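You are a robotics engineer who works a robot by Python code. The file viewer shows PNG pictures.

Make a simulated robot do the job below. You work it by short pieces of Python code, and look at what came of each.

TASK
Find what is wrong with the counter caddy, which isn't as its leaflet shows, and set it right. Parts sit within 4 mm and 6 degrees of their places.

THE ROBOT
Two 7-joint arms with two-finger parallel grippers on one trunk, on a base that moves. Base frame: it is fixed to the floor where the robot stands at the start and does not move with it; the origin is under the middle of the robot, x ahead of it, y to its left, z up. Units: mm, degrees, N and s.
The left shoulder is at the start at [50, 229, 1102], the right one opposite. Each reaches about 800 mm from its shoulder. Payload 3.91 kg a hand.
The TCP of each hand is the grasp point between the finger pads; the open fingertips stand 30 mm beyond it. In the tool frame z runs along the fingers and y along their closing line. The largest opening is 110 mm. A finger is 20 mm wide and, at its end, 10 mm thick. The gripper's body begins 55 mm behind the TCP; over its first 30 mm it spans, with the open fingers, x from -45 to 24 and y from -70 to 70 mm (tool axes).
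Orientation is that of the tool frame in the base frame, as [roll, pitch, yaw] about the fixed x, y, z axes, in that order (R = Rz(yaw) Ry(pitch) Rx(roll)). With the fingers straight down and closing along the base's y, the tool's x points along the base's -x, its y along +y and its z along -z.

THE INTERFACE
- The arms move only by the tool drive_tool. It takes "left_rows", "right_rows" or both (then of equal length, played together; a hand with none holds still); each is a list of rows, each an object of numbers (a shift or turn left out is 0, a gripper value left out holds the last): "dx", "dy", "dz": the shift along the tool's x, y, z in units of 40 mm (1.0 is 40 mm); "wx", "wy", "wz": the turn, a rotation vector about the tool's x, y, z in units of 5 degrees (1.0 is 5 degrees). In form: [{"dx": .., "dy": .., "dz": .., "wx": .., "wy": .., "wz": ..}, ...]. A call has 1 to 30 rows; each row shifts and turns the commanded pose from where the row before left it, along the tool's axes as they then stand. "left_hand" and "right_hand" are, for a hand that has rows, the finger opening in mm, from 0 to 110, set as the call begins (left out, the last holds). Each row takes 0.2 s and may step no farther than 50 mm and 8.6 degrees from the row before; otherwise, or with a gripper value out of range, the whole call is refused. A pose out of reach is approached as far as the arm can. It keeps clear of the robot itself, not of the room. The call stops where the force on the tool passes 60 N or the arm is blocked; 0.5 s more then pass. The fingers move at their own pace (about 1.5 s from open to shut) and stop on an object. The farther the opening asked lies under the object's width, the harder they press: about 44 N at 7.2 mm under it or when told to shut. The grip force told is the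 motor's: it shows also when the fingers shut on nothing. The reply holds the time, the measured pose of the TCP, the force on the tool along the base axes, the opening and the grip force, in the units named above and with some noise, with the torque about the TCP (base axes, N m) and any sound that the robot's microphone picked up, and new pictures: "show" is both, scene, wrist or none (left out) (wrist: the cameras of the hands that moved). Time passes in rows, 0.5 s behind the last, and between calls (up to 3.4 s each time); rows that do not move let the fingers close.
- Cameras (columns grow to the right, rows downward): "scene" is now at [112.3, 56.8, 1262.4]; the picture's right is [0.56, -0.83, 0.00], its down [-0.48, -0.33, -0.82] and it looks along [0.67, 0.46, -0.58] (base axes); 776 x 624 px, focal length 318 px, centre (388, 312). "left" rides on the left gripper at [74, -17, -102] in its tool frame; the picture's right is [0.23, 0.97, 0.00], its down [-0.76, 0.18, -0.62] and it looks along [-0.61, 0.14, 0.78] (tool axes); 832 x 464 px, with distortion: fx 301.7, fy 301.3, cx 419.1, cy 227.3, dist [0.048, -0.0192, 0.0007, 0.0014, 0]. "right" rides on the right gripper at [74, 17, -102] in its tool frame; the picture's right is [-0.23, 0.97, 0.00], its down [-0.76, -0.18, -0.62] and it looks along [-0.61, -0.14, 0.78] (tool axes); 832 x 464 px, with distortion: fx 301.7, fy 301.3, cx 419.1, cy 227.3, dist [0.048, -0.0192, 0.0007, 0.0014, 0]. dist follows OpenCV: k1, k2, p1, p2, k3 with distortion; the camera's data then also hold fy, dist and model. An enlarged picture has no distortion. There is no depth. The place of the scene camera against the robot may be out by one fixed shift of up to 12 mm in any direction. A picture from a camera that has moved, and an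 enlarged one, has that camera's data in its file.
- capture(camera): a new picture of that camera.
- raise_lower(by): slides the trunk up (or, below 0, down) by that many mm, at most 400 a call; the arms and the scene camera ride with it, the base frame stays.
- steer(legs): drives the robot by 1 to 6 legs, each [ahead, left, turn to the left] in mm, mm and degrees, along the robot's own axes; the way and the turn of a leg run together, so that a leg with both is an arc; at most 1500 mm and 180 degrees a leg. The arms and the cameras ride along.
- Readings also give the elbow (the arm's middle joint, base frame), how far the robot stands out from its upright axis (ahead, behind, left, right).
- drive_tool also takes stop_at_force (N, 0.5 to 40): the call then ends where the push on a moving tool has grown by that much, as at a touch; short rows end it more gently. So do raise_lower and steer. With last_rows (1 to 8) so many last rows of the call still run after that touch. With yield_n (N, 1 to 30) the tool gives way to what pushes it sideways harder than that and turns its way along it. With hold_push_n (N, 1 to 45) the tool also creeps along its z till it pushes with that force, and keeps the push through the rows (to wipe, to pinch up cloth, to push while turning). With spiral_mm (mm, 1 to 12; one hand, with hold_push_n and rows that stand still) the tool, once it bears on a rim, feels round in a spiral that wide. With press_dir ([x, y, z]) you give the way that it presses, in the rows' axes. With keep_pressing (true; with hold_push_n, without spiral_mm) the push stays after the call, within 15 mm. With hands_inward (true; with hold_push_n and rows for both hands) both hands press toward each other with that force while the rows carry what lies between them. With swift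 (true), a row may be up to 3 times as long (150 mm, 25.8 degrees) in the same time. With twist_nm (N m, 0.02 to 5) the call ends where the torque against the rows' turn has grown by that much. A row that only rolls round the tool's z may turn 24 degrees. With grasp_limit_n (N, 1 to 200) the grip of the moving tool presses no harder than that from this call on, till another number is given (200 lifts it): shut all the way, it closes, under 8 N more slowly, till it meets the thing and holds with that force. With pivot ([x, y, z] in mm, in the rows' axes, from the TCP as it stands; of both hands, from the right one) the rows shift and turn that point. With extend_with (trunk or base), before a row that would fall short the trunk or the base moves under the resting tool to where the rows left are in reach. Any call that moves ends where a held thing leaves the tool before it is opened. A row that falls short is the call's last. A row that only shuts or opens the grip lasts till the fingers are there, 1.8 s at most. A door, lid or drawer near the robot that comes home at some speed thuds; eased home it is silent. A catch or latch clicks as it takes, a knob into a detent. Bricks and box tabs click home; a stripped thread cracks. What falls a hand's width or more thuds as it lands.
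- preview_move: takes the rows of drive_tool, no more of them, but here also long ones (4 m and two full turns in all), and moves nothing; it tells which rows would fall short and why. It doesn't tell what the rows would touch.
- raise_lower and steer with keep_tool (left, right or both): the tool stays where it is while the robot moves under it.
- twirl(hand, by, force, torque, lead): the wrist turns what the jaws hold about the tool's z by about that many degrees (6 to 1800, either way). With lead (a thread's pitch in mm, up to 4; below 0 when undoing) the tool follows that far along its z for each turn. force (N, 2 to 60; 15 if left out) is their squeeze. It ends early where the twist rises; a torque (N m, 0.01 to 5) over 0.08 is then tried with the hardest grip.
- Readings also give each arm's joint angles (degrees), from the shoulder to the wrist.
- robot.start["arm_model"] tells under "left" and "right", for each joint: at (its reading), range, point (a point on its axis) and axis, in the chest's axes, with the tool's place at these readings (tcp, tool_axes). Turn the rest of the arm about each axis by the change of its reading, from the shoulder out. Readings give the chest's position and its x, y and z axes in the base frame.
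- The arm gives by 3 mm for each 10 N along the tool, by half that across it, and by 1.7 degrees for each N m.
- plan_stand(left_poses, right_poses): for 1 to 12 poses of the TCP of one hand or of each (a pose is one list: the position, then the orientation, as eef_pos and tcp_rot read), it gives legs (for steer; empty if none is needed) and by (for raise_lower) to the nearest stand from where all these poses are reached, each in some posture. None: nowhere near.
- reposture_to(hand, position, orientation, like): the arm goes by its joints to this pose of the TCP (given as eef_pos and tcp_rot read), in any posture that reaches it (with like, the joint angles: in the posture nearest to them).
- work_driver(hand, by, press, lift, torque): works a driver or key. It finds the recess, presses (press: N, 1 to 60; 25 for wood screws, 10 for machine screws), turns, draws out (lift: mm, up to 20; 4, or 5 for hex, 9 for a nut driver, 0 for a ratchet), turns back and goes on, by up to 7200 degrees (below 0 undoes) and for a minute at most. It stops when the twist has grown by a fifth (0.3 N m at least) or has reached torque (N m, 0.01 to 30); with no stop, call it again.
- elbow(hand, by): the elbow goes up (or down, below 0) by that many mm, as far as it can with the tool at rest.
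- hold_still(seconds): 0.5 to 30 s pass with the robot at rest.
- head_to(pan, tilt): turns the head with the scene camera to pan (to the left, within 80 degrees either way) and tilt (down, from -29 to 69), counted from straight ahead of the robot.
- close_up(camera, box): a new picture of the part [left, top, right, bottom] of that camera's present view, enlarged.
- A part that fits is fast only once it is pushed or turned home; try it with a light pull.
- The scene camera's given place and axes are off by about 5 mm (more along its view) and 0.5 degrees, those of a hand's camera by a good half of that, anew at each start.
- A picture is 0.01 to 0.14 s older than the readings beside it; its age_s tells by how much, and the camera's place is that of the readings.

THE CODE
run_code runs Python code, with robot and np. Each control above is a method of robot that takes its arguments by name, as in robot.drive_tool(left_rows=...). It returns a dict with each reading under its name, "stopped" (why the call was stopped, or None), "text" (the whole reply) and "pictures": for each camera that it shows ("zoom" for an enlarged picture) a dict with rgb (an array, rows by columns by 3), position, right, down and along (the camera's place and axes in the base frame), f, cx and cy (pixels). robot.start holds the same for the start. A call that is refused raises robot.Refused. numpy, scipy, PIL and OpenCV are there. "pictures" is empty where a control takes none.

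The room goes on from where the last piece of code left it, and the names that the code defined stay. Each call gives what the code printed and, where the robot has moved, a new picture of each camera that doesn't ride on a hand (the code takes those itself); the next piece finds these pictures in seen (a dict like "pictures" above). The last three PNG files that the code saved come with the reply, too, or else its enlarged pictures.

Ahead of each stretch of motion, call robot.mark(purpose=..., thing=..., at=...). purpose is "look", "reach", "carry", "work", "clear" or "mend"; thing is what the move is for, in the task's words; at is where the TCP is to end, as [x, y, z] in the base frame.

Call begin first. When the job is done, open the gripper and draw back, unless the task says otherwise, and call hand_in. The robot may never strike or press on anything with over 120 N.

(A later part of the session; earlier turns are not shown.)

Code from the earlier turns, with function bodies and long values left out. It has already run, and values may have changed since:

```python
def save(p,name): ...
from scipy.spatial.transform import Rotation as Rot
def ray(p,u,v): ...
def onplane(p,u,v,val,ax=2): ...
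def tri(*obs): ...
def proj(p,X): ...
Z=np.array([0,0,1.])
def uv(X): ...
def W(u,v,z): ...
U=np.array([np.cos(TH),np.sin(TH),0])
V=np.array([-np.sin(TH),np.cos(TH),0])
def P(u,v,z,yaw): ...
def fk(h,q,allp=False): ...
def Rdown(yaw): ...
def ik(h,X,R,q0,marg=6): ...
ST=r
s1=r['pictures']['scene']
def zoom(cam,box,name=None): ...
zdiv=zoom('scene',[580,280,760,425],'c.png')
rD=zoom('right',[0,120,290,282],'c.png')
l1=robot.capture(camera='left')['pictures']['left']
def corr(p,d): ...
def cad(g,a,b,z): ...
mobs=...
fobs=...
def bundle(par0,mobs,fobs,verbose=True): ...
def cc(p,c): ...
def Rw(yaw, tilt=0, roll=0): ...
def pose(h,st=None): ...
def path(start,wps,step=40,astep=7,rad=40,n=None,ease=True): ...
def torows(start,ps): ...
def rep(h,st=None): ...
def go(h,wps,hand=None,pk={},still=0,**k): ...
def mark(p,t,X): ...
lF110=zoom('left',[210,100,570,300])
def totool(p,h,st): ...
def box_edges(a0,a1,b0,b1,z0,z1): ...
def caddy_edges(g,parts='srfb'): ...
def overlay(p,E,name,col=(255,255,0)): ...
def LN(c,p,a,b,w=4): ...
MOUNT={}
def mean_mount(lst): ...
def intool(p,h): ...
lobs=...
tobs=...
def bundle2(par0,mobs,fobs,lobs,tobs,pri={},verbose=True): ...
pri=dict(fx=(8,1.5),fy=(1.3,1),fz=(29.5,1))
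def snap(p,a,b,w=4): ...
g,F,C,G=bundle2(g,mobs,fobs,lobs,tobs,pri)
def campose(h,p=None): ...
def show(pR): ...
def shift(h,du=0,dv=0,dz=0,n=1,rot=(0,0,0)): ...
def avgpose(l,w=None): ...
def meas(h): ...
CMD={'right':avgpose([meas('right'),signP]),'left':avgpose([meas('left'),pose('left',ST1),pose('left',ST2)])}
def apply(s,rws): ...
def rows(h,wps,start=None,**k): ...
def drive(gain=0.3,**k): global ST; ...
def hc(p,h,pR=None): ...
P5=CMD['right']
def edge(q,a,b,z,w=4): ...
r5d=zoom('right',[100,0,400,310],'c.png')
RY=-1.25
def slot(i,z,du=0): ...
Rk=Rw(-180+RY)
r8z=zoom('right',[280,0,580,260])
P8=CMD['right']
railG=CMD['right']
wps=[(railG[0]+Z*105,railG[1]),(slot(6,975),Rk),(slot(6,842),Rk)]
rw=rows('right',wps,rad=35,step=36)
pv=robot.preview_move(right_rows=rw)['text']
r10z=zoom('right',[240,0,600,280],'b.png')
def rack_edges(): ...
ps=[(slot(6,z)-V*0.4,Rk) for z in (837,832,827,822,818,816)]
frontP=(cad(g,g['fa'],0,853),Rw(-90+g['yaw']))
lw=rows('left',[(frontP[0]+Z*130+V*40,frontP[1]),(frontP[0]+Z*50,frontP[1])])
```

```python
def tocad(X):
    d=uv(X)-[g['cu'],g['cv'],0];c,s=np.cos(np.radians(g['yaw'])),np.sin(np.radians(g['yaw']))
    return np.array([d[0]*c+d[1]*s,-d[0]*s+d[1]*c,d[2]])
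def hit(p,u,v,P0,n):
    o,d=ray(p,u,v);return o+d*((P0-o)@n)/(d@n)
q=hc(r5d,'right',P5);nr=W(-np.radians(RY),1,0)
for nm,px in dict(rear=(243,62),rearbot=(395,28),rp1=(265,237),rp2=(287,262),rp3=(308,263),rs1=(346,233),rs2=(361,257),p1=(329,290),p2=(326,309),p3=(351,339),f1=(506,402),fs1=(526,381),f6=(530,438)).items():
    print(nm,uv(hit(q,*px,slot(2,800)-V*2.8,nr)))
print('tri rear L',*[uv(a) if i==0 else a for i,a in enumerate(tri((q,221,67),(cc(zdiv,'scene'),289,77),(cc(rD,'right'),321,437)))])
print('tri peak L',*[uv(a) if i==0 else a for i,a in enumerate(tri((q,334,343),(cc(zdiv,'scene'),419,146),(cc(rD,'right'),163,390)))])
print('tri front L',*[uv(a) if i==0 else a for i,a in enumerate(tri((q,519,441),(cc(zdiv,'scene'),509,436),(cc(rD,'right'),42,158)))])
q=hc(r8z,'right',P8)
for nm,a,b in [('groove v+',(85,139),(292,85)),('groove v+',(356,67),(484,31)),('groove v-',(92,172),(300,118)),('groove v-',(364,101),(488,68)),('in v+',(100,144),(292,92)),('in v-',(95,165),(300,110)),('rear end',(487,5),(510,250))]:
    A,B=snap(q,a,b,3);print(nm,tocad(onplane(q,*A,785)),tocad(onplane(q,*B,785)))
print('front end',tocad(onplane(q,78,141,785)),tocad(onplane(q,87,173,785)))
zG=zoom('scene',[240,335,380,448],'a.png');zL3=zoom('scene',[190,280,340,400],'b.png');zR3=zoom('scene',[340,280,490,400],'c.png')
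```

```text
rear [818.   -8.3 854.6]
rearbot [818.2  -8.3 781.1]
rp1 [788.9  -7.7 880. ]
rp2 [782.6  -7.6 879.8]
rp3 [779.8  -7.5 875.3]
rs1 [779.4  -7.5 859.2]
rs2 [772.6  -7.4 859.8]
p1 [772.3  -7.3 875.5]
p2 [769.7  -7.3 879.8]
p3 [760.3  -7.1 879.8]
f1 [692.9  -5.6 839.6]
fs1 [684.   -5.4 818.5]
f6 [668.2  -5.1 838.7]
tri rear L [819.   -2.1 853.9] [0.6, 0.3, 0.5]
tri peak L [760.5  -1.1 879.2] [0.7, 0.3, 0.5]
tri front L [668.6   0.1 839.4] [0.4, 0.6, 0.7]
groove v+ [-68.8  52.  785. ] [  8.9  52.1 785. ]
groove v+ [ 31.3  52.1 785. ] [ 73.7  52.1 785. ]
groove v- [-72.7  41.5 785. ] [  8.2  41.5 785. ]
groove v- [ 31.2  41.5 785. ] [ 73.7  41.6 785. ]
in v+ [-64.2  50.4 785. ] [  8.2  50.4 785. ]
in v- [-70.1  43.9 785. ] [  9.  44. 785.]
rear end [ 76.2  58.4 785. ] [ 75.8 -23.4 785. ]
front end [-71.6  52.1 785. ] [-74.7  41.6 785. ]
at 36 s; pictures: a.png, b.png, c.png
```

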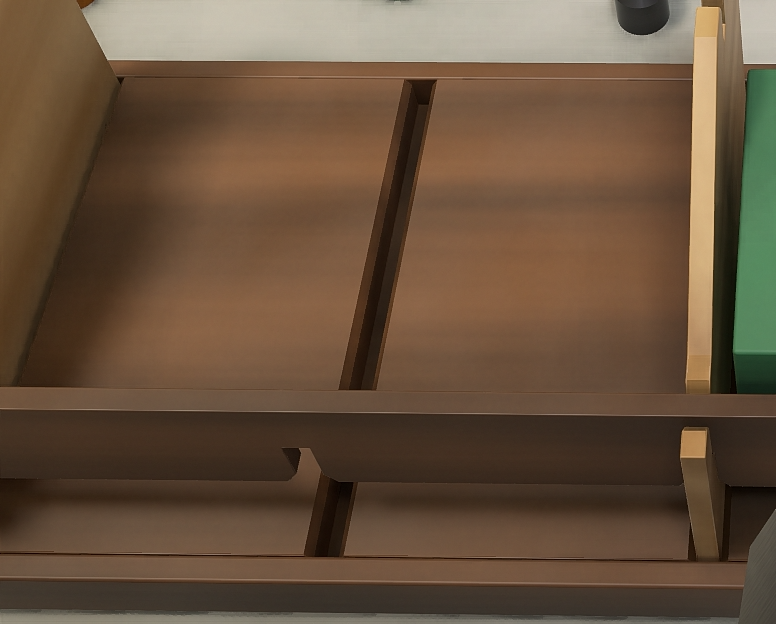

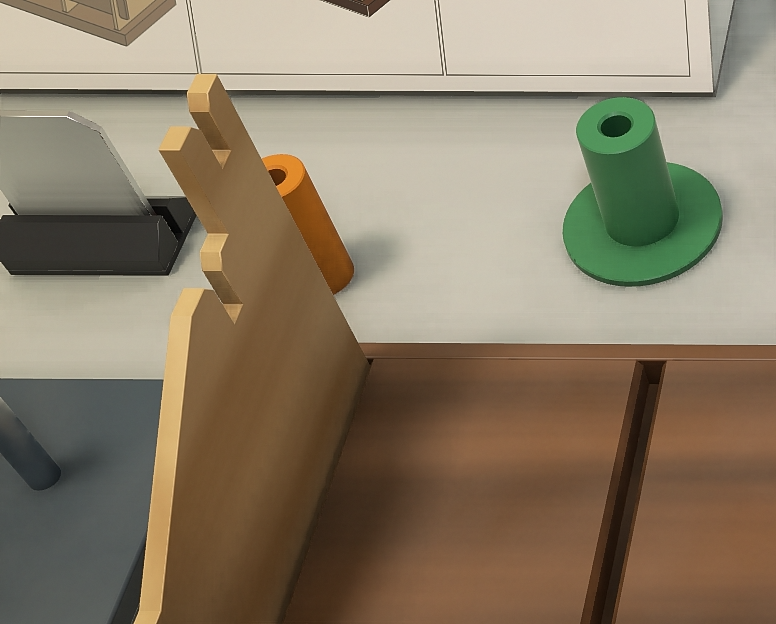

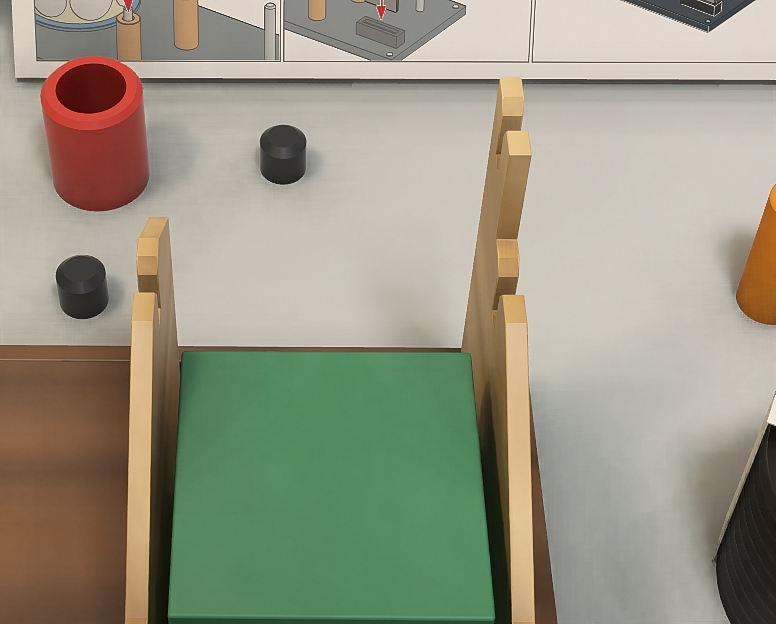

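```python
railRack=CMD['right']
mark('clear','rear rail',slot(6,900))
drive(right_rows=[{}]*2,right_hand=26,gain=0.2)
r12z=zoom('right',[240,0,600,280],'a.png');P12=CMD['right']
divP=(slot(2,850,5.3),Rk)
mark('reach','divider',divP[0])
go('right',[(slot(6,945),Rk),(slot(2,945,5.3),Rk),divP],pk=dict(rad=35,step=36))
r13z=zoom('right',[240,0,600,280],'b.png');P13=CMD['right']
prof=[(-75,0),(-75,74.5),(-69,74.5),(-65.6,70.3),(-65.6,54.5),(-59,54.5),(-59,70.3),(-56.3,74.5),(-50.2,74.5),(17,115),(26.5,115),(29.3,110.7),(29.3,95),(36.1,95),(36.1,110.7),(39.2,115),(45.6,115),(75,90),(75,0)]
def div_edges(f):
    E=[]
    for s in (-2.8,2.8):
        for i in range(len(prof)): E.append((f(prof[i-1][0],s,prof[i-1][1]),f(prof[i][0],s,prof[i][1])))
    return E
overlay(hc(r13z,'right'),div_edges(lambda a,b,z:slot(2,764.6+z,5.3+a)+V*b),'c.png')
```

```text
right t 37.1 pos [ 737.9 -155.1  815.7] yaw 178.80 lean(u,v) [-0.2 -0.2] F [-0.5 -0.2  0. ] T [0.03 0.   0.04] w 25.9 g 0.0 stop None
    right_mean force: [0.18, -0.07, -0.21]
    right_joint angles: [97.1, 78.9, -117.3, 74.1, -83.1, 71.1, -4.9]
    right joints allow a turn about the tool's z of: [170.0, -160.0]
    cmd [ 737.9 -156.4  815.8] yaw 178.76 lean -0.09 0.08 | meas [ 737.8 -155.9  815.4] yaw 178.83 lean -0.25 -0.25
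right t 40.1 pos [743.2  -3.9 849.9] yaw 178.90 lean(u,v) [-0.2  0.1] F [-0.6  0.2  1. ] T [0.01 0.02 0.01] w 25.9 g 0.1 stop None
    right_joint angles: [102.0, 77.0, -115.2, 100.7, -89.7, 76.3, 24.6]
    right joints allow a turn about the tool's z of: [140.0, -190.0]
    cmd [743.3  -3.9 850. ] yaw 178.75 lean -0.00 -0.00 | meas [743.   -5.1 849.3] yaw 178.82 lean -0.17 0.06
at 40 s; pictures: scene, a.png, b.png, c.png
```

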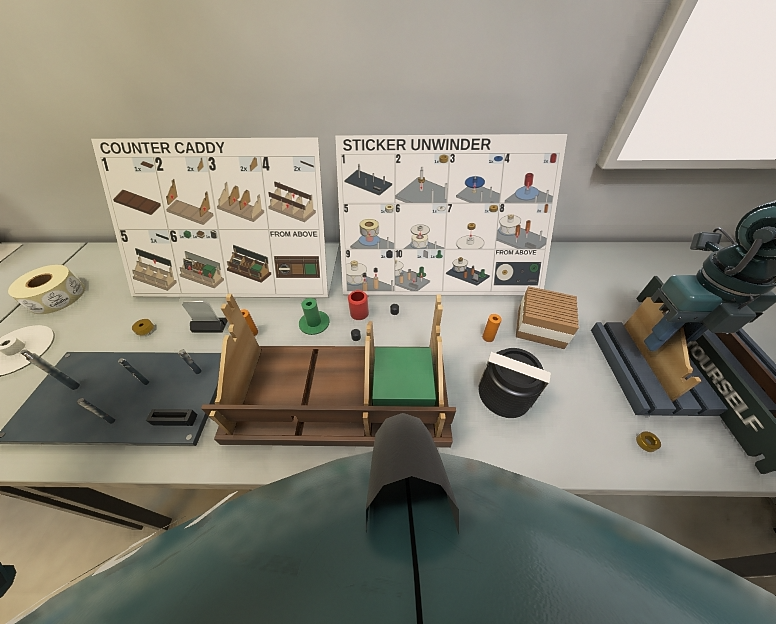

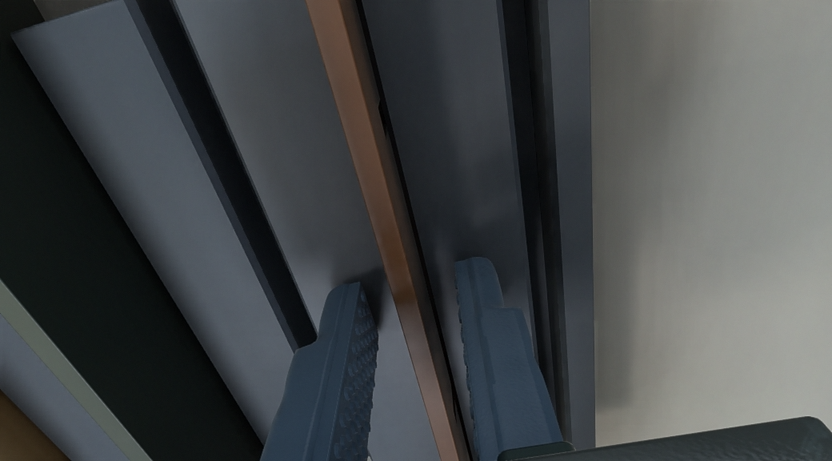

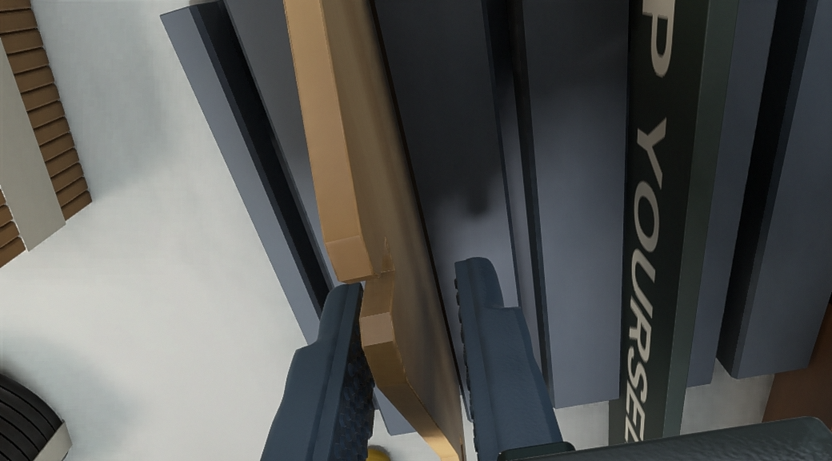

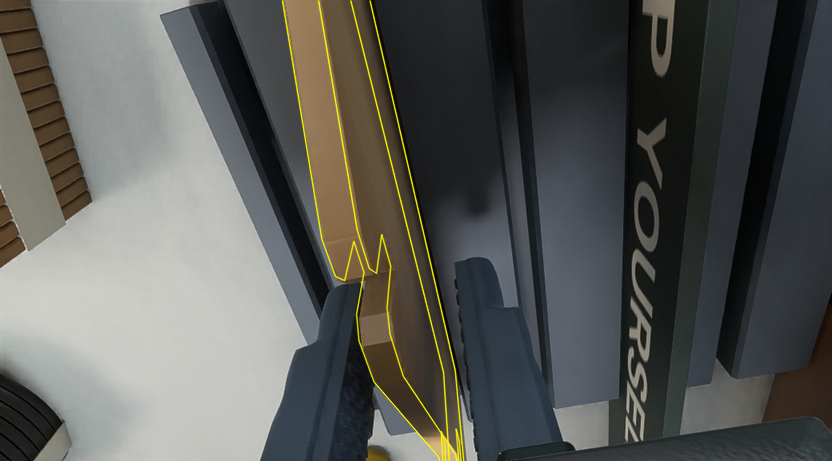

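```python
def chest():
    return np.array(ST['chest position']),np.array(ST['chest axes']).T
def ikw(h,pR,q0):
    c,A=chest();return ik(h,A.T@(pR[0]-c),A.T@pR[1],np.array(q0,float))
def fkw(h,q):
    c,A=chest();X,R,pts=fk(h,q,True);return c+A@X,A@R,[c+A@p for p in pts]
q0=np.array(ST['left_joint angles'])
for dz,dv in ((0,0),(100,0),(140,60)):
    q,e=ikw('left',(frontP[0]+Z*dz+V*dv,frontP[1]),[85,35,-95,125,80,-90,0]);print(dz,q,e,uv(fkw('left',q)[2][3]))
    if dz:
        for s in np.linspace(0,1,9):
            X,R,pts=fkw('left',q0+s*(q-q0));print('   ',show((X,R)),uv(pts[3]))
```

```text
0 [  87.9   33.8 -100.7  129.8   81.   -82.1    5.6] 0.00089858762268391 [ 645.5  810.8 1087.5]
100 [103.5  34.5 -94.  130.4 100.9 -85.6   3.9] 0.0008335424416994132 [ 637.   813.8 1162.1]
    [ 650.3  913.6 1081.6] yaw 0.17 lean 0.05 0.02 [ 361.   948.8 1197.4]
    [ 660.2  885.9 1033. ] yaw -5.13 lean 0.68 -7.74 [ 370.6  960.9 1148.1]
    [677.8 836.2 996.7] yaw -13.17 lean 0.43 -14.31 [ 396.8  963.9 1105.5]
    [694.6 771.3 975.8] yaw -23.49 lean -0.78 -18.90 [ 436.   957.9 1074.8]
    [702.9 699.6 968.3] yaw -35.77 lean -2.60 -20.83 [ 483.3  943.1 1060. ]
    [698.  630.2 968.4] yaw -49.65 lean -4.28 -19.69 [ 532.8  920.3 1062.7]
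    [680.4 571.9 968.8] yaw -64.38 lean -4.89 -15.53 [ 578.3  890.4 1082.5]
    [655.4 531.6 964.1] yaw -78.63 lean -3.61 -8.77 [ 614.4  854.5 1117. ]
    [630.7 513.9 953. ] yaw -91.06 lean -0.00 -0.00 [ 637.   813.8 1162.1]
140 [107.1  47.9 -89.1 133.5 107.7 -91.9  -5.3] 0.0009792183049140873 [ 589.7  871.2 1167. ]
    [ 650.3  913.6 1081.6] yaw 0.17 lean 0.05 0.02 [ 361.   948.8 1197.4]
    [ 654.3  887.8 1044. ] yaw -6.16 lean 0.73 -6.75 [ 365.5  959.4 1155.9]
    [ 665.5  845.5 1015.9] yaw -14.80 lean 0.73 -12.52 [ 384.3  963.9 1119.6]
    [677.3 791.9 999.8] yaw -25.39 lean -0.07 -16.63 [ 414.9  962.2 1092.9]
    [683.9 733.3 994.3] yaw -37.66 lean -1.42 -18.45 [ 453.2  954.4 1079.3]
    [681.3 676.4 995.4] yaw -51.28 lean -2.75 -17.61 [ 494.7  940.9 1080.5]
    [669.4 627.5 997.8] yaw -65.50 lean -3.33 -14.04 [ 534.3  922.2 1096.6]
    [650.8 592.1 997.5] yaw -79.14 lean -2.53 -8.02 [ 567.3  898.7 1126.4]
    [630.7 573.9 993. ] yaw -91.06 lean -0.00 -0.00 [ 589.7  871.2 1167. ]
at 40 s; pictures: none, as the robot has not moved
```

```python
hp=(frontP[0]+Z*150+V*40+U*5,frontP[1])
q,e=ikw('left',hp,[85,35,-95,125,80,-90,0]);print(q)
mark('reach','front rail',frontP[0])
ST=robot.reposture_to(hand='left',position=[float(a) for a in hp[0]],orientation=[float(a) for a in Rot.from_matrix(hp[1]).as_euler('xyz',degrees=True)],like=[float(a) for a in q])
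rep('left');rep('right');print(ST['chest position'])
CMD['left']=avgpose([hp,meas('left')],[.6,.4]);print(show(meas('left')))
l2=robot.capture(camera='left')['pictures']['left'];save(l2,'a.png');PL2=CMD['left']
l2z=zoom('left',[270,0,640,260],'b.png')
overlay(hc(l2z,'left'),caddy_edges(g,'fb'),'c.png')
```

```text
[108.6  43.2 -89.  130.6 109.3 -91.6  -3.5]
left t 43.5 pos [ 635.2  554.  1003.3] yaw -90.90 lean(u,v) [ 0.1 -0. ] F [0.1 0.5 0.4] T [ 0.03 -0.02 -0.02] w 110.0 g 0.0 stop None
    left_joint angles: [106.4, 43.0, -86.8, 130.6, 108.4, -93.0, -2.6]
right t 43.5 pos [744.2  -3.8 849.6] yaw 178.90 lean(u,v) [-0.1  0.1] F [-0.4  0.1  0.2] T [ 0.02  0.01 -0.03] w 25.9 g 0.0 stop None
    right_joint angles: [104.9, 76.7, -118.8, 100.8, -89.1, 75.4, 24.6]
[214.4, 494.3, 1100.6]
[ 635.6  554.1 1002.9] yaw -90.94 lean 0.08 -0.06
at 44 s; pictures: scene, a.png, b.png, c.png
```

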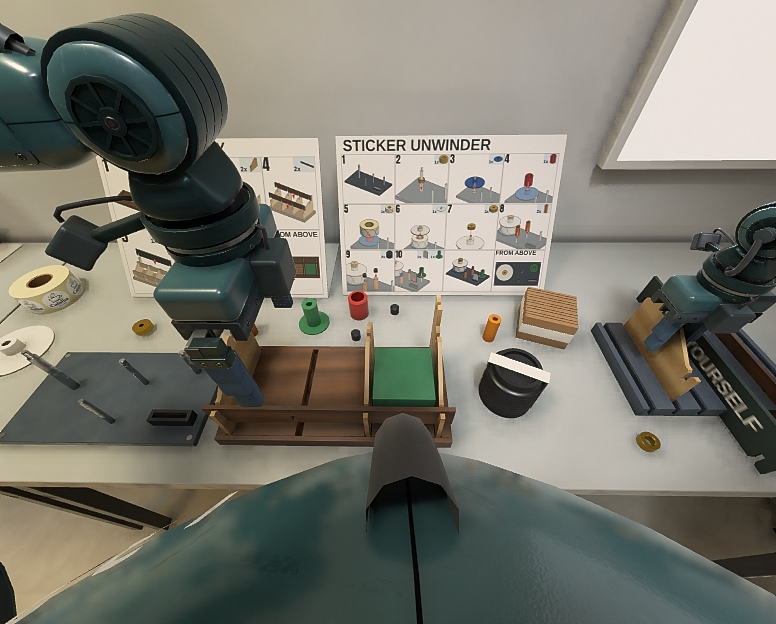

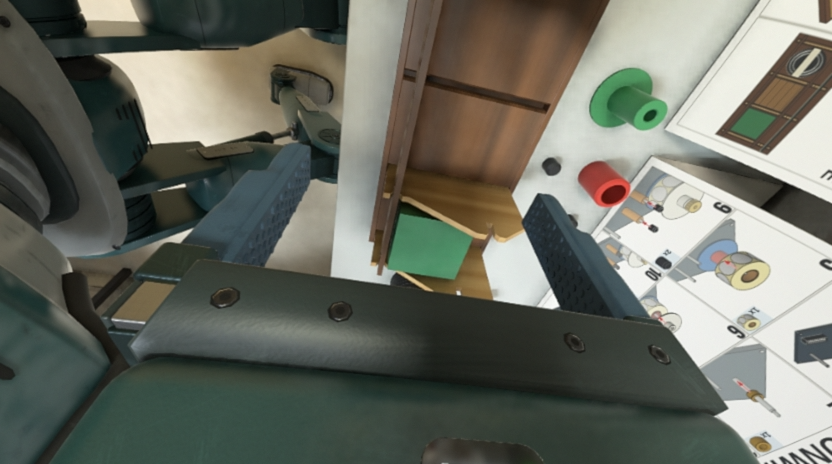

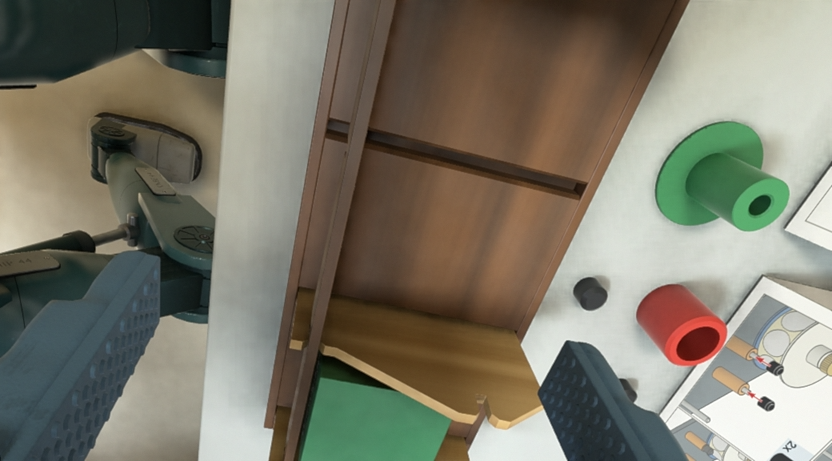

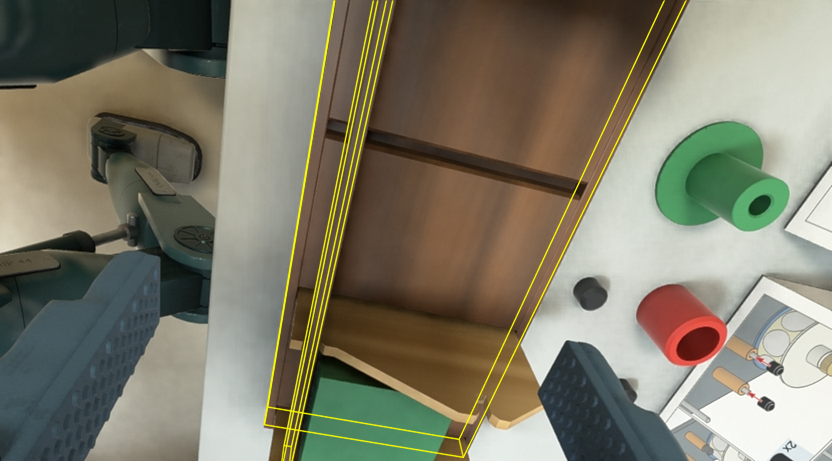

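```python
l2g=zoom('left',[390,40,570,140])
rw=rows('left',[(frontP[0]+Z*55,frontP[1]),frontP],rad=25,step=28);pv=robot.preview_move(left_rows=rw)['text'];print(len(rw),pv)
assert pv.startswith('every')
drive(left_rows=rw,left_hand=26)
PL3=CMD['left']
l3z=zoom('left',[270,0,570,260],'a.png')
overlay(hc(l3z,'left'),caddy_edges(g,'fb'),'b.png');save(lF110,'c.png')
```

```text
8 every row is in reach
left t 45.5 pos [630.8 513.7 851.6] yaw -90.90 lean(u,v) [0.  0.1] F [-0.  -0.5  0.1] T [-0.   -0.01  0.02] w 25.5 g 0.1 stop None
    left_joint angles: [90.4, 33.0, -103.2, 129.7, 81.9, -79.9, 6.3]
    left joints allow a turn about the tool's z of: [180.0, -170.0]
    cmd [630.7 513.9 853. ] yaw -91.06 lean 0.00 -0.00 | meas [631.5 514.  852.1] yaw -90.83 lean 0.01 0.10
at 46 s; pictures: scene, a.png, b.png, c.png
```

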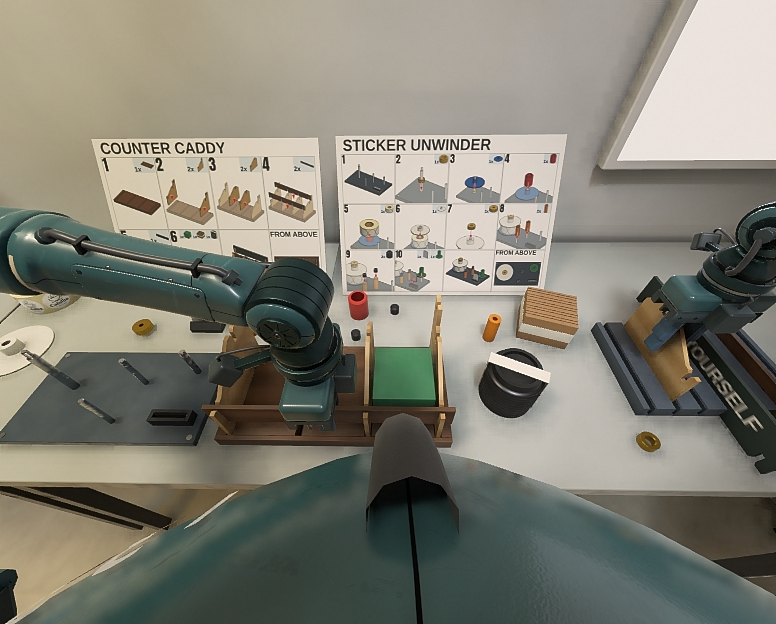

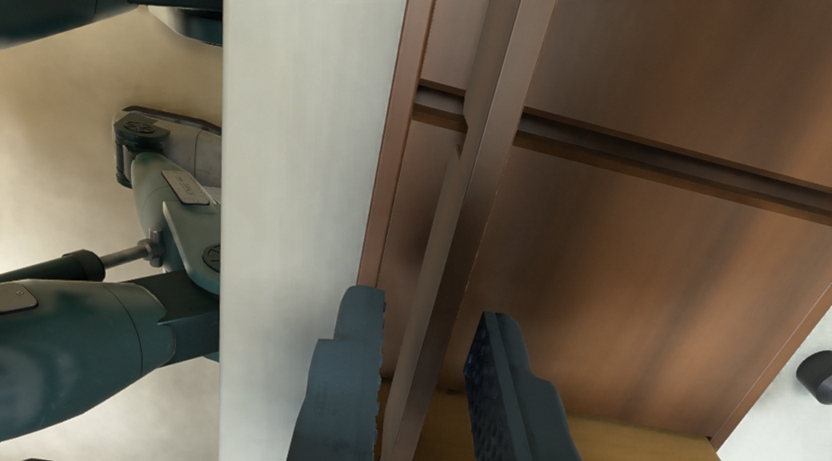

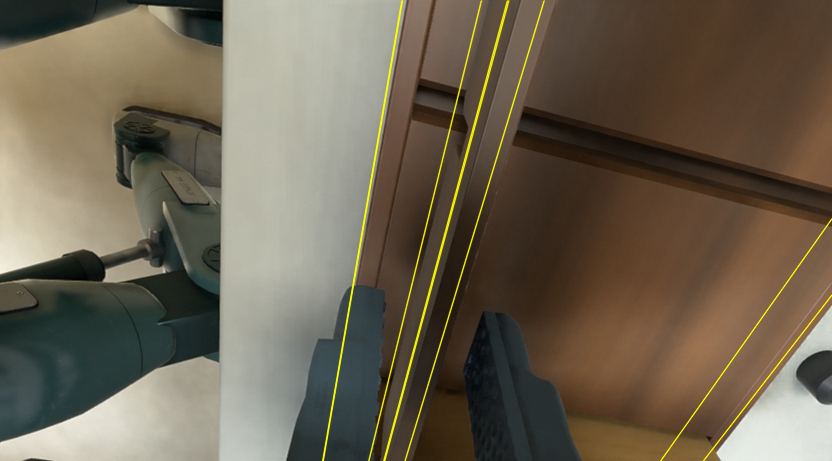

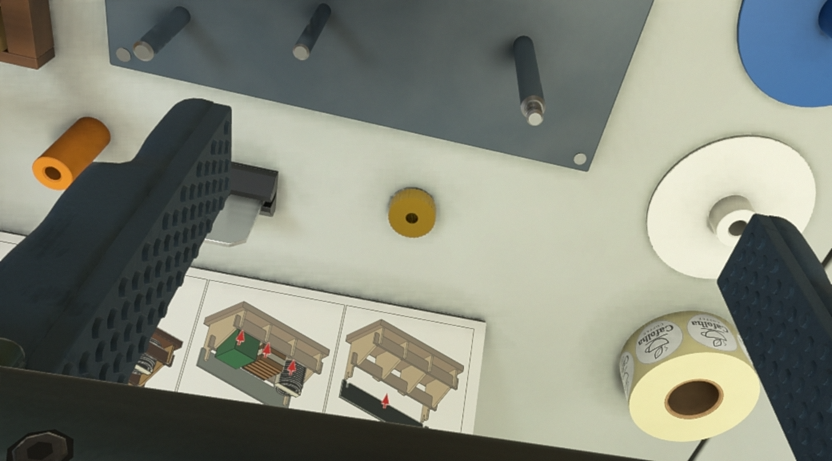

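```python
def nomc(p,h,pR):
    X,R=pR;M=MOUNT[h];q=dict(p);q['position']=X+R@M['position']
    for k in ('right','down','along'): q[k]=R@M[k]
    return q
tobs+=[('left',l3z,"fx,-12.9-fy,fz",384,291),('left',l3z,"fx,12.9+fy,fz",483,311),('left',lF110,"fx,-55-fy,fz",231,107),('left',lF110,"fx,55+fy,fz",754,214)]
n3=nomc(l3z,'left',PL3);n2=nomc(l2z,'left',PL2);n8=nomc(r8z,'right',P8)
lobs2=[("(fa-t/2,0,ft),(0,1,0)",LN('left3',n3,(519,8),(398,452))),("(fa+t/2,0,ft),(0,1,0)",LN('left3',n3,(553,8),(416,452))+LN('left2',n2,(394,8),(297,452))+LN('right8',n8,(4,175),(190,450))),("(fa-t/2,0,fb),(0,1,0)",LN('left3',n3,(452,160),(388,400))),
("(-bD,0,bt),(0,1,0)",LN('left3',n3,(406,8),(357,280))+LN('left2',n2,(334,8),(265,420))),
("(bD,0,bt),(0,1,0)",LN('left3',n3,(828,297),(720,448))+LN('left2',n2,(686,8),(523,335))+LN('right8',n8,(510,8),(535,360))),
("(gD,0,bt),(0,1,0)",LN('left3',n3,(828,276),(712,430))+LN('left2',n2,(673,8),(517,328))+LN('right8',n8,(487,5),(513,280))),
("(-gD,0,bt),(0,1,0)",LN('left3',n3,(410,125),(377,283))+LN('left2',n2,(348,8),(299,280))),
("(0,gb+gw/2,bt),(1,0,0)",LN('left3',n3,(530,108),(826,187))+LN('left2',n2,(372,128),(584,182))+LN('right8',n8,(85,139),(484,31))),
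("(0,gb-gw/2,bt),(1,0,0)",LN('left3',n3,(516,145),(826,223))+LN('left2',n2,(366,148),(578,199))+LN('right8',n8,(92,172),(488,68))),
("(ra-t/2,0,rt),(0,1,0)",LN('right8',n8,(274,8),(406,452))),("(ra+t/2,0,rt),(0,1,0)",LN('right8',n8,(310,8),(425,452)))]
mobs2=[("-bD,-bL,bt",[('left2',n2,264,427)])]
g_old,C_old=g,C
g,F,C,G=bundle2(dict(g,gD=76,gb=46.8,gw=10.5),mobs+mobs2,fobs,lobs+lobs2,tobs,pri)
q=corr(intool(l3z,'left'),C['left'])
for e,ob in lobs2[:3]:
    zz=(852.5-(846.2 if 'ft' in e else 806.6));print(e,[onplane(q,o[2],o[3],zz) for o in ob[:2]])
```

```text
{'cu': (692.13, 0.38), 'cv': (512.23, 0.64), 'yaw': (-1.03, 0.1), 'zt': (762.62, 1.39), 't': (5.63, 0.09), 'sa': (61.37, 0.27), 'sL': (167.94, 0.42), 'st': (942.31, 1.23), 'sb': (880.92, 1.3), 'ra': (33.1, 0.21), 'rL': (167.9, 0.4), 'rt': (885.41, 1.25), 'rb': (846.17, 1.34), 'fa': (-61.93, 0.25), 'ft': (845.59, 1.28), 'fb': (805.96, 1.39), 'bL': (169.67, 0.41), 'bD': (82.19, 0.25), 'bt': (784.63, 1.34), 'fx': (8.55, 0.66), 'fy': (1.02, 0.19), 'fz': (28.95, 1.05), 'gD': (75.79, 0.34), 'gb': (48.52, 0.88), 'gw': (10.51, 0.26)}
{'divrear': array([820.1,  -4.5, 852.6]), 'divfront': array([668.9,  -2.8, 837.9]), 'rackFLb': array([654.5,  49.6, 760.3]), 'rackFLt': array([652.8,  52. , 786.5]), 'rackBLt': array([824.2,  46.1, 783.9]), 'slTFL': array([813.1, 192.2, 818.5]), 'slTFR': array([781. , 113.2, 821.6]), 'slBFL': array([809. , 193.8, 760.5]), 'slBFR': array([781.7, 112.1, 759.4]), 'slTBR': array([854.6,  87.3, 822.8]), 'bBL': array([719.1, 278.4, 842.2]), 'bFL': array([703.4, 285.7, 841.5]), 'bBR': array([682.5, 201.7, 842.4]), 'bFR': array([666.5, 209. , 841.4])}
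{'scene': array([-4.15,  3.61, -2.7 ,  0.02, -0.19,  0.73]), 'left': array([-3.66, -2.72, -0.79,  0.2 ,  0.32,  0.48]), 'right': array([ 1.65, -1.6 ,  0.52, -0.01, -0.07, -0.21])}
{'left': array([-0.04, -0.02, -0.11,  0.  , -0.  ,  0.01]), 'left0': array([-0.04, -0.66, -0.93,  0.04,  0.03,  0.13]), 'left2': array([ 0.17, -0.03,  0.34, -0.01,  0.02,  0.01]), 'left3': array([-0.08,  0.11, -0.1 ,  0.  ,  0.01,  0.02]), 'right': array([-0.09,  0.22, -0.06, -0.02,  0.01, -0.  ]), 'right0': array([ 0.78, -0.5 , -0.34,  0.04,  0.08, -0.02]), 'right2': array([-0.14,  0.04, -0.01,  0.  ,  0.01, -0.03]), 'right8': array([ 0.01, -0.47, -0.05,  0.01, -0.1 , -0.03]), 'scene': array([ 0.04,  0.02,  0.06, -0.  , -0.01,  0.  ]), 'scene0': array([-3.51,  0.05, -4.28,  0.03,  0.11,  0.14])}
rms 0.8241804415548154 [(('fa-t/2,-rL,ft', 'scene0'), np.float64(-3.3)), (('fa-t/2,-rL,ft', 'scene0'), np.float64(4.4)), (('-bD,-bL,bt', 'scene0'), np.float64(-6.8)), (('slTFL', 'right'), np.float64(-4.4))]
(fa-t/2,0,ft),(0,1,0) [array([74. , -3.6,  6.3]), array([-26.6,  -3.4,   6.3])]
(fa+t/2,0,ft),(0,1,0) [array([75.2,  1.9,  6.3]), array([-25.6,   1.9,   6.3])]
(fa-t/2,0,fb),(0,1,0) [array([40.1, -3.6, 45.9]), array([-40.3,  -3.9,  45.9])]
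at 46 s; pictures: none, as the robot has not moved
```

```python
drive(left_rows=shift('left',-0.8,0,0)+[{}]*2,left_hand=0)
frontG=CMD['left'];print(show(frontG))
l4z=zoom('left',[270,0,570,260]);l4=robot.capture(camera='left')['pictures']['left']
z11LF=zoom('scene',[190,340,340,460]);z11RF=zoom('scene',[340,340,490,460])
mark('work','front rail',frontG[0]+Z*42)
go('left',[(frontG[0]+Z*14,frontG[1])],pk=dict(n=4,ease=False),stop_at_force=5)
z12c=zoom('scene',[190,250,470,460],'b.png');l5=robot.capture(camera='left')['pictures']['left'];save(l5,'a.png')
```

```text
left t 46.7 pos [629.2 514.1 852.7] yaw -90.90 lean(u,v) [0.  0.1] F [ 0.   0.  -0.7] T [-0.02 -0.   -0.02] w 4.7 g 44.4 stop None
    left_mean force: [0.23, -0.25, 0.33]
    left_joint angles: [90.3, 33.0, -103.2, 129.9, 81.8, -79.9, 6.5]
    left joints allow a turn about the tool's z of: [180.0, -170.0]
    cmd [630.2 513.9 852.7] yaw -90.99 lean 0.00 0.03 | meas [630.2 513.9 851.9] yaw -90.88 lean 0.01 0.09
[630.2 513.9 852.5] yaw -90.96 lean 0.00 0.05
left t 47.9 pos [629.5 514.2 867.9] yaw -90.90 lean(u,v) [0.  0.1] F [-0.2 -1.1 -0.7] T [ 0.    0.   -0.01] w 4.7 g 43.7 stop None
    left_joint angles: [91.9, 33.3, -101.5, 130.5, 84.3, -81.1, 6.4]
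    left joints allow a turn about the tool's z of: [170.0, -170.0]
    cmd [630.2 513.9 866.5] yaw -90.96 lean 0.00 0.05 | meas [629.6 514.6 867.1] yaw -90.88 lean -0.00 0.12
at 48 s; pictures: scene, b.png, a.png
```

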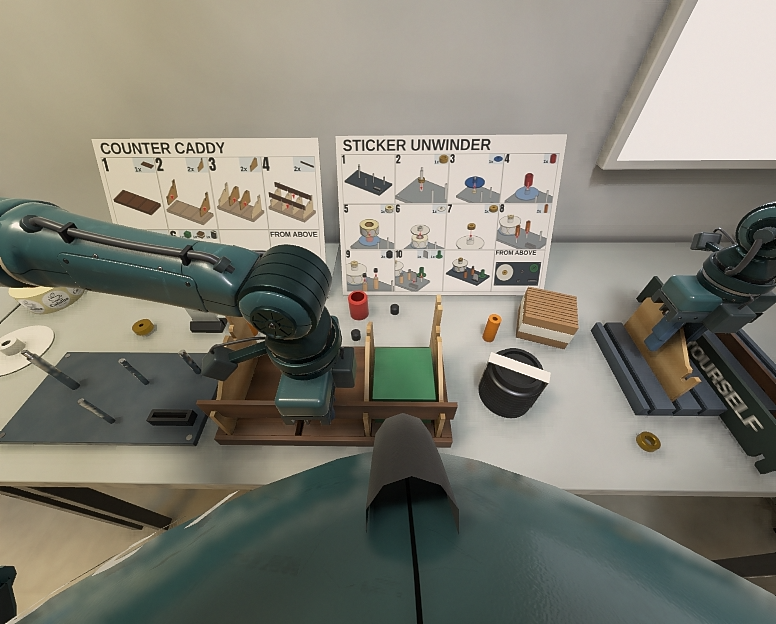

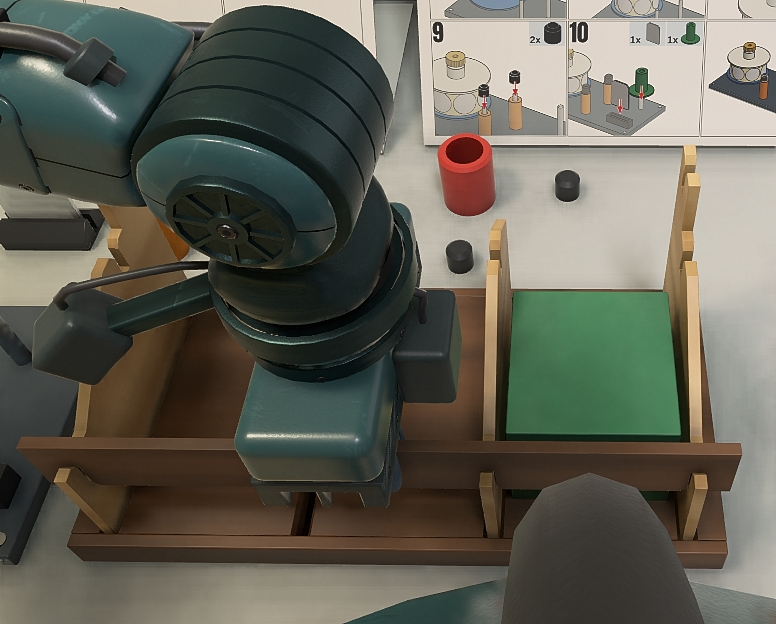

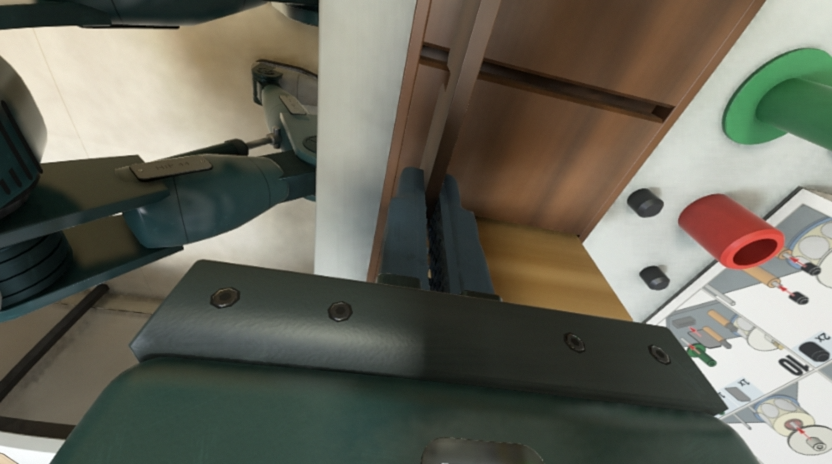

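```python
rod=uv(tri((cc(l1,'left'),441,152),(cc(s1,'scene'),25,352))[0]);print('rod top',rod);assert rod[2]<915
parkL=(W(730,850,995),frontG[1])
mark('carry','front rail, held aside',parkL[0])
rw=rows('left',[(frontG[0]+Z*45,frontG[1])],n=4,ease=False)
rw+=rows('left',[(frontG[0]+Z*120,frontG[1]),parkL],start=(frontG[0]+Z*45,frontG[1]),rad=40,step=38)
pv=robot.preview_move(left_rows=rw)['text'];print(len(rw),pv);assert pv.startswith('every')
drive(left_rows=rw)
z13c=zoom('scene',[190,250,470,460],'b.png');l6=robot.capture(camera='left')['pictures']['left'];save(l6,'a.png')
CMD['right']=avgpose([CMD['right'],meas('right')],[.7,.3]);print(show(CMD['right']))
r14z=zoom('right',[300,100,480,280])
overlay(hc(r14z,'right'),div_edges(lambda a,b,z:slot(2,764.6+z,5.3+a)+V*b),'c.png')
```

```text
rod top [706.1 951.  872.1]
18 every row is in reach
left t 52.1 pos [729.4 849.4 994.7] yaw -90.90 lean(u,v) [0.  0.1] F [-0.6 -0.4 -0.6] T [-0.    0.02 -0.01] w 4.7 g 43.9 stop None
    left_joint angles: [99.3, 78.5, -85.6, 103.0, 94.9, -102.8, -65.9]
    left joints allow a turn about the tool's z of: [100.0, -230.0]
    cmd [730. 850. 995.] yaw -90.96 lean 0.00 0.05 | meas [730.3 850.3 994.6] yaw -90.88 lean -0.03 0.05
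[743.3  -4.5 849.7] yaw 178.78 lean -0.06 0.04
at 52 s; pictures: scene, b.png, a.png, c.png
```

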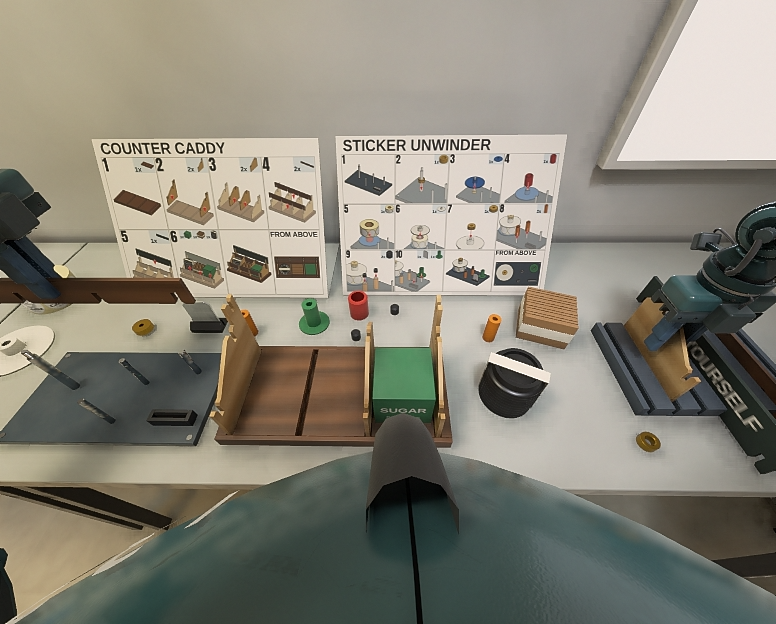

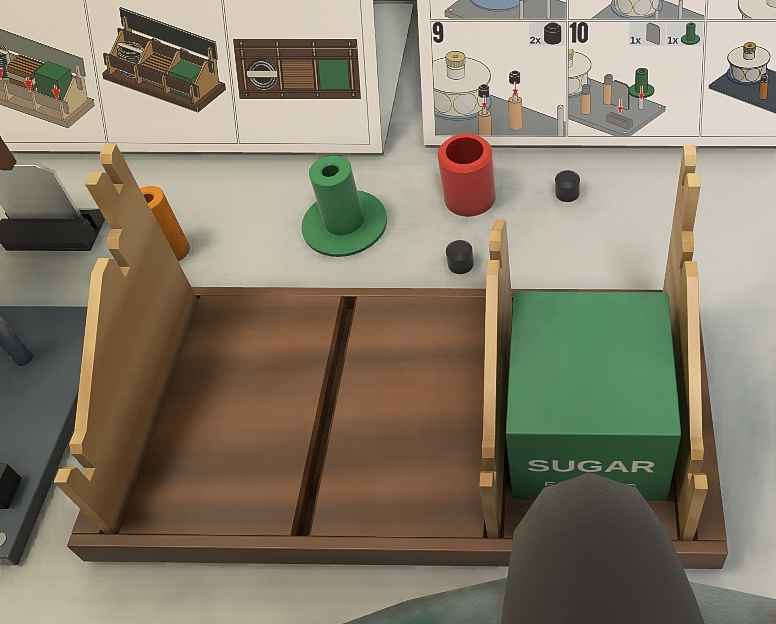

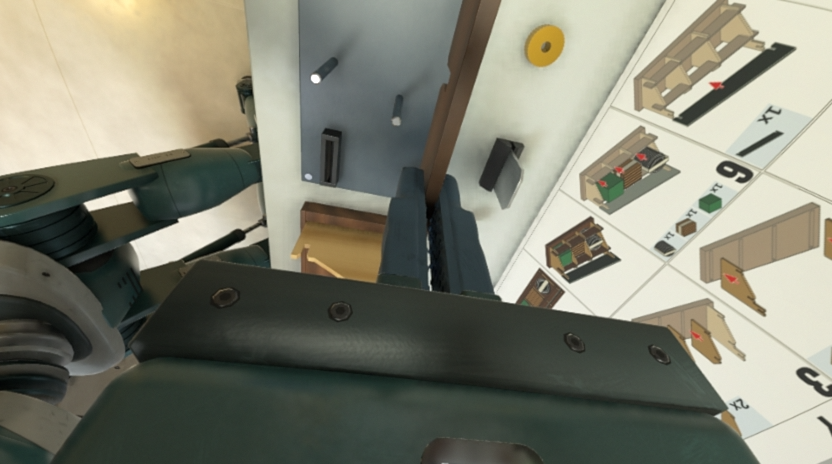

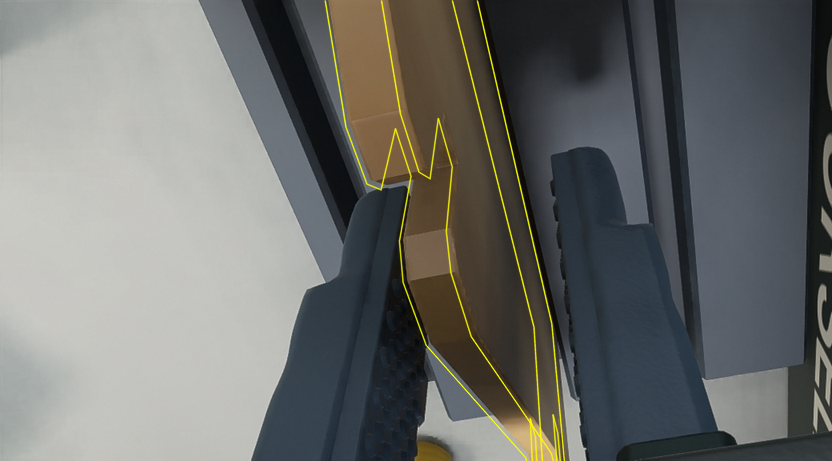

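```python
mark('reach','divider',divP[0])
drive(right_rows=shift('right',0,0.3,0)+[{}]*2,right_hand=0)
divG=CMD['right'];r15z=zoom('right',[300,100,480,280])
assert 3<ST['right_width']<7
Rd=Rw(-180+g['yaw'])
def gro(z,da=0,db=0): return cad(g,da,48.2+db,z)
mark('carry','divider, into its groove',gro(852))
rw=rows('right',[(divG[0]+Z*170,divG[1]),(gro(1050),Rd),(gro(880),Rd)],rad=55,step=38)
pv=robot.preview_move(right_rows=rw)['text'];print(len(rw),pv);assert pv.startswith('every')
drive(right_rows=rw)
P16=CMD['right']
r16z=zoom('right',[240,0,600,300],'a.png');r16=robot.capture(camera='right')['pictures']['right'];save(r16,'c.png')
z16=zoom('scene',[240,335,380,448],'b.png')
```

```text
right t 53.3 pos [744.2  -3.9 849.5] yaw 178.90 lean(u,v) [-0.1  0.1] F [-0.3  0.6 -0.4] T [-0.02 -0.03 -0.04] w 5.4 g 44.5 stop None
    right_mean force: [0.0, -0.04, 0.15]
    right_joint angles: [103.9, 76.8, -117.5, 100.8, -89.4, 75.7, 24.6]
    right joints allow a turn about the tool's z of: [140.0, -190.0]
    cmd [743.3  -4.2 849.7] yaw 178.78 lean -0.06 0.04 | meas [743.4  -5.  849.3] yaw 178.81 lean -0.08 0.07
26 every row is in reach
right t 58.9 pos [692.8 562.5 879.9] yaw 178.90 lean(u,v) [-0.1  0.1] F [ 0.1  0.1 -0.3] T [ 0.02  0.   -0.02] w 5.4 g 44.2 stop None
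    right_joint angles: [104.2, -11.7, -109.9, 83.1, -72.3, 69.6, 90.6]
    right joints allow a turn about the tool's z of: [90.0, -260.0]
    cmd [693.  560.4 880. ] yaw 178.97 lean -0.00 -0.00 | meas [693.7 561.5 879.3] yaw 178.83 lean -0.06 0.07
at 59 s; pictures: scene, a.png, c.png, b.png
```

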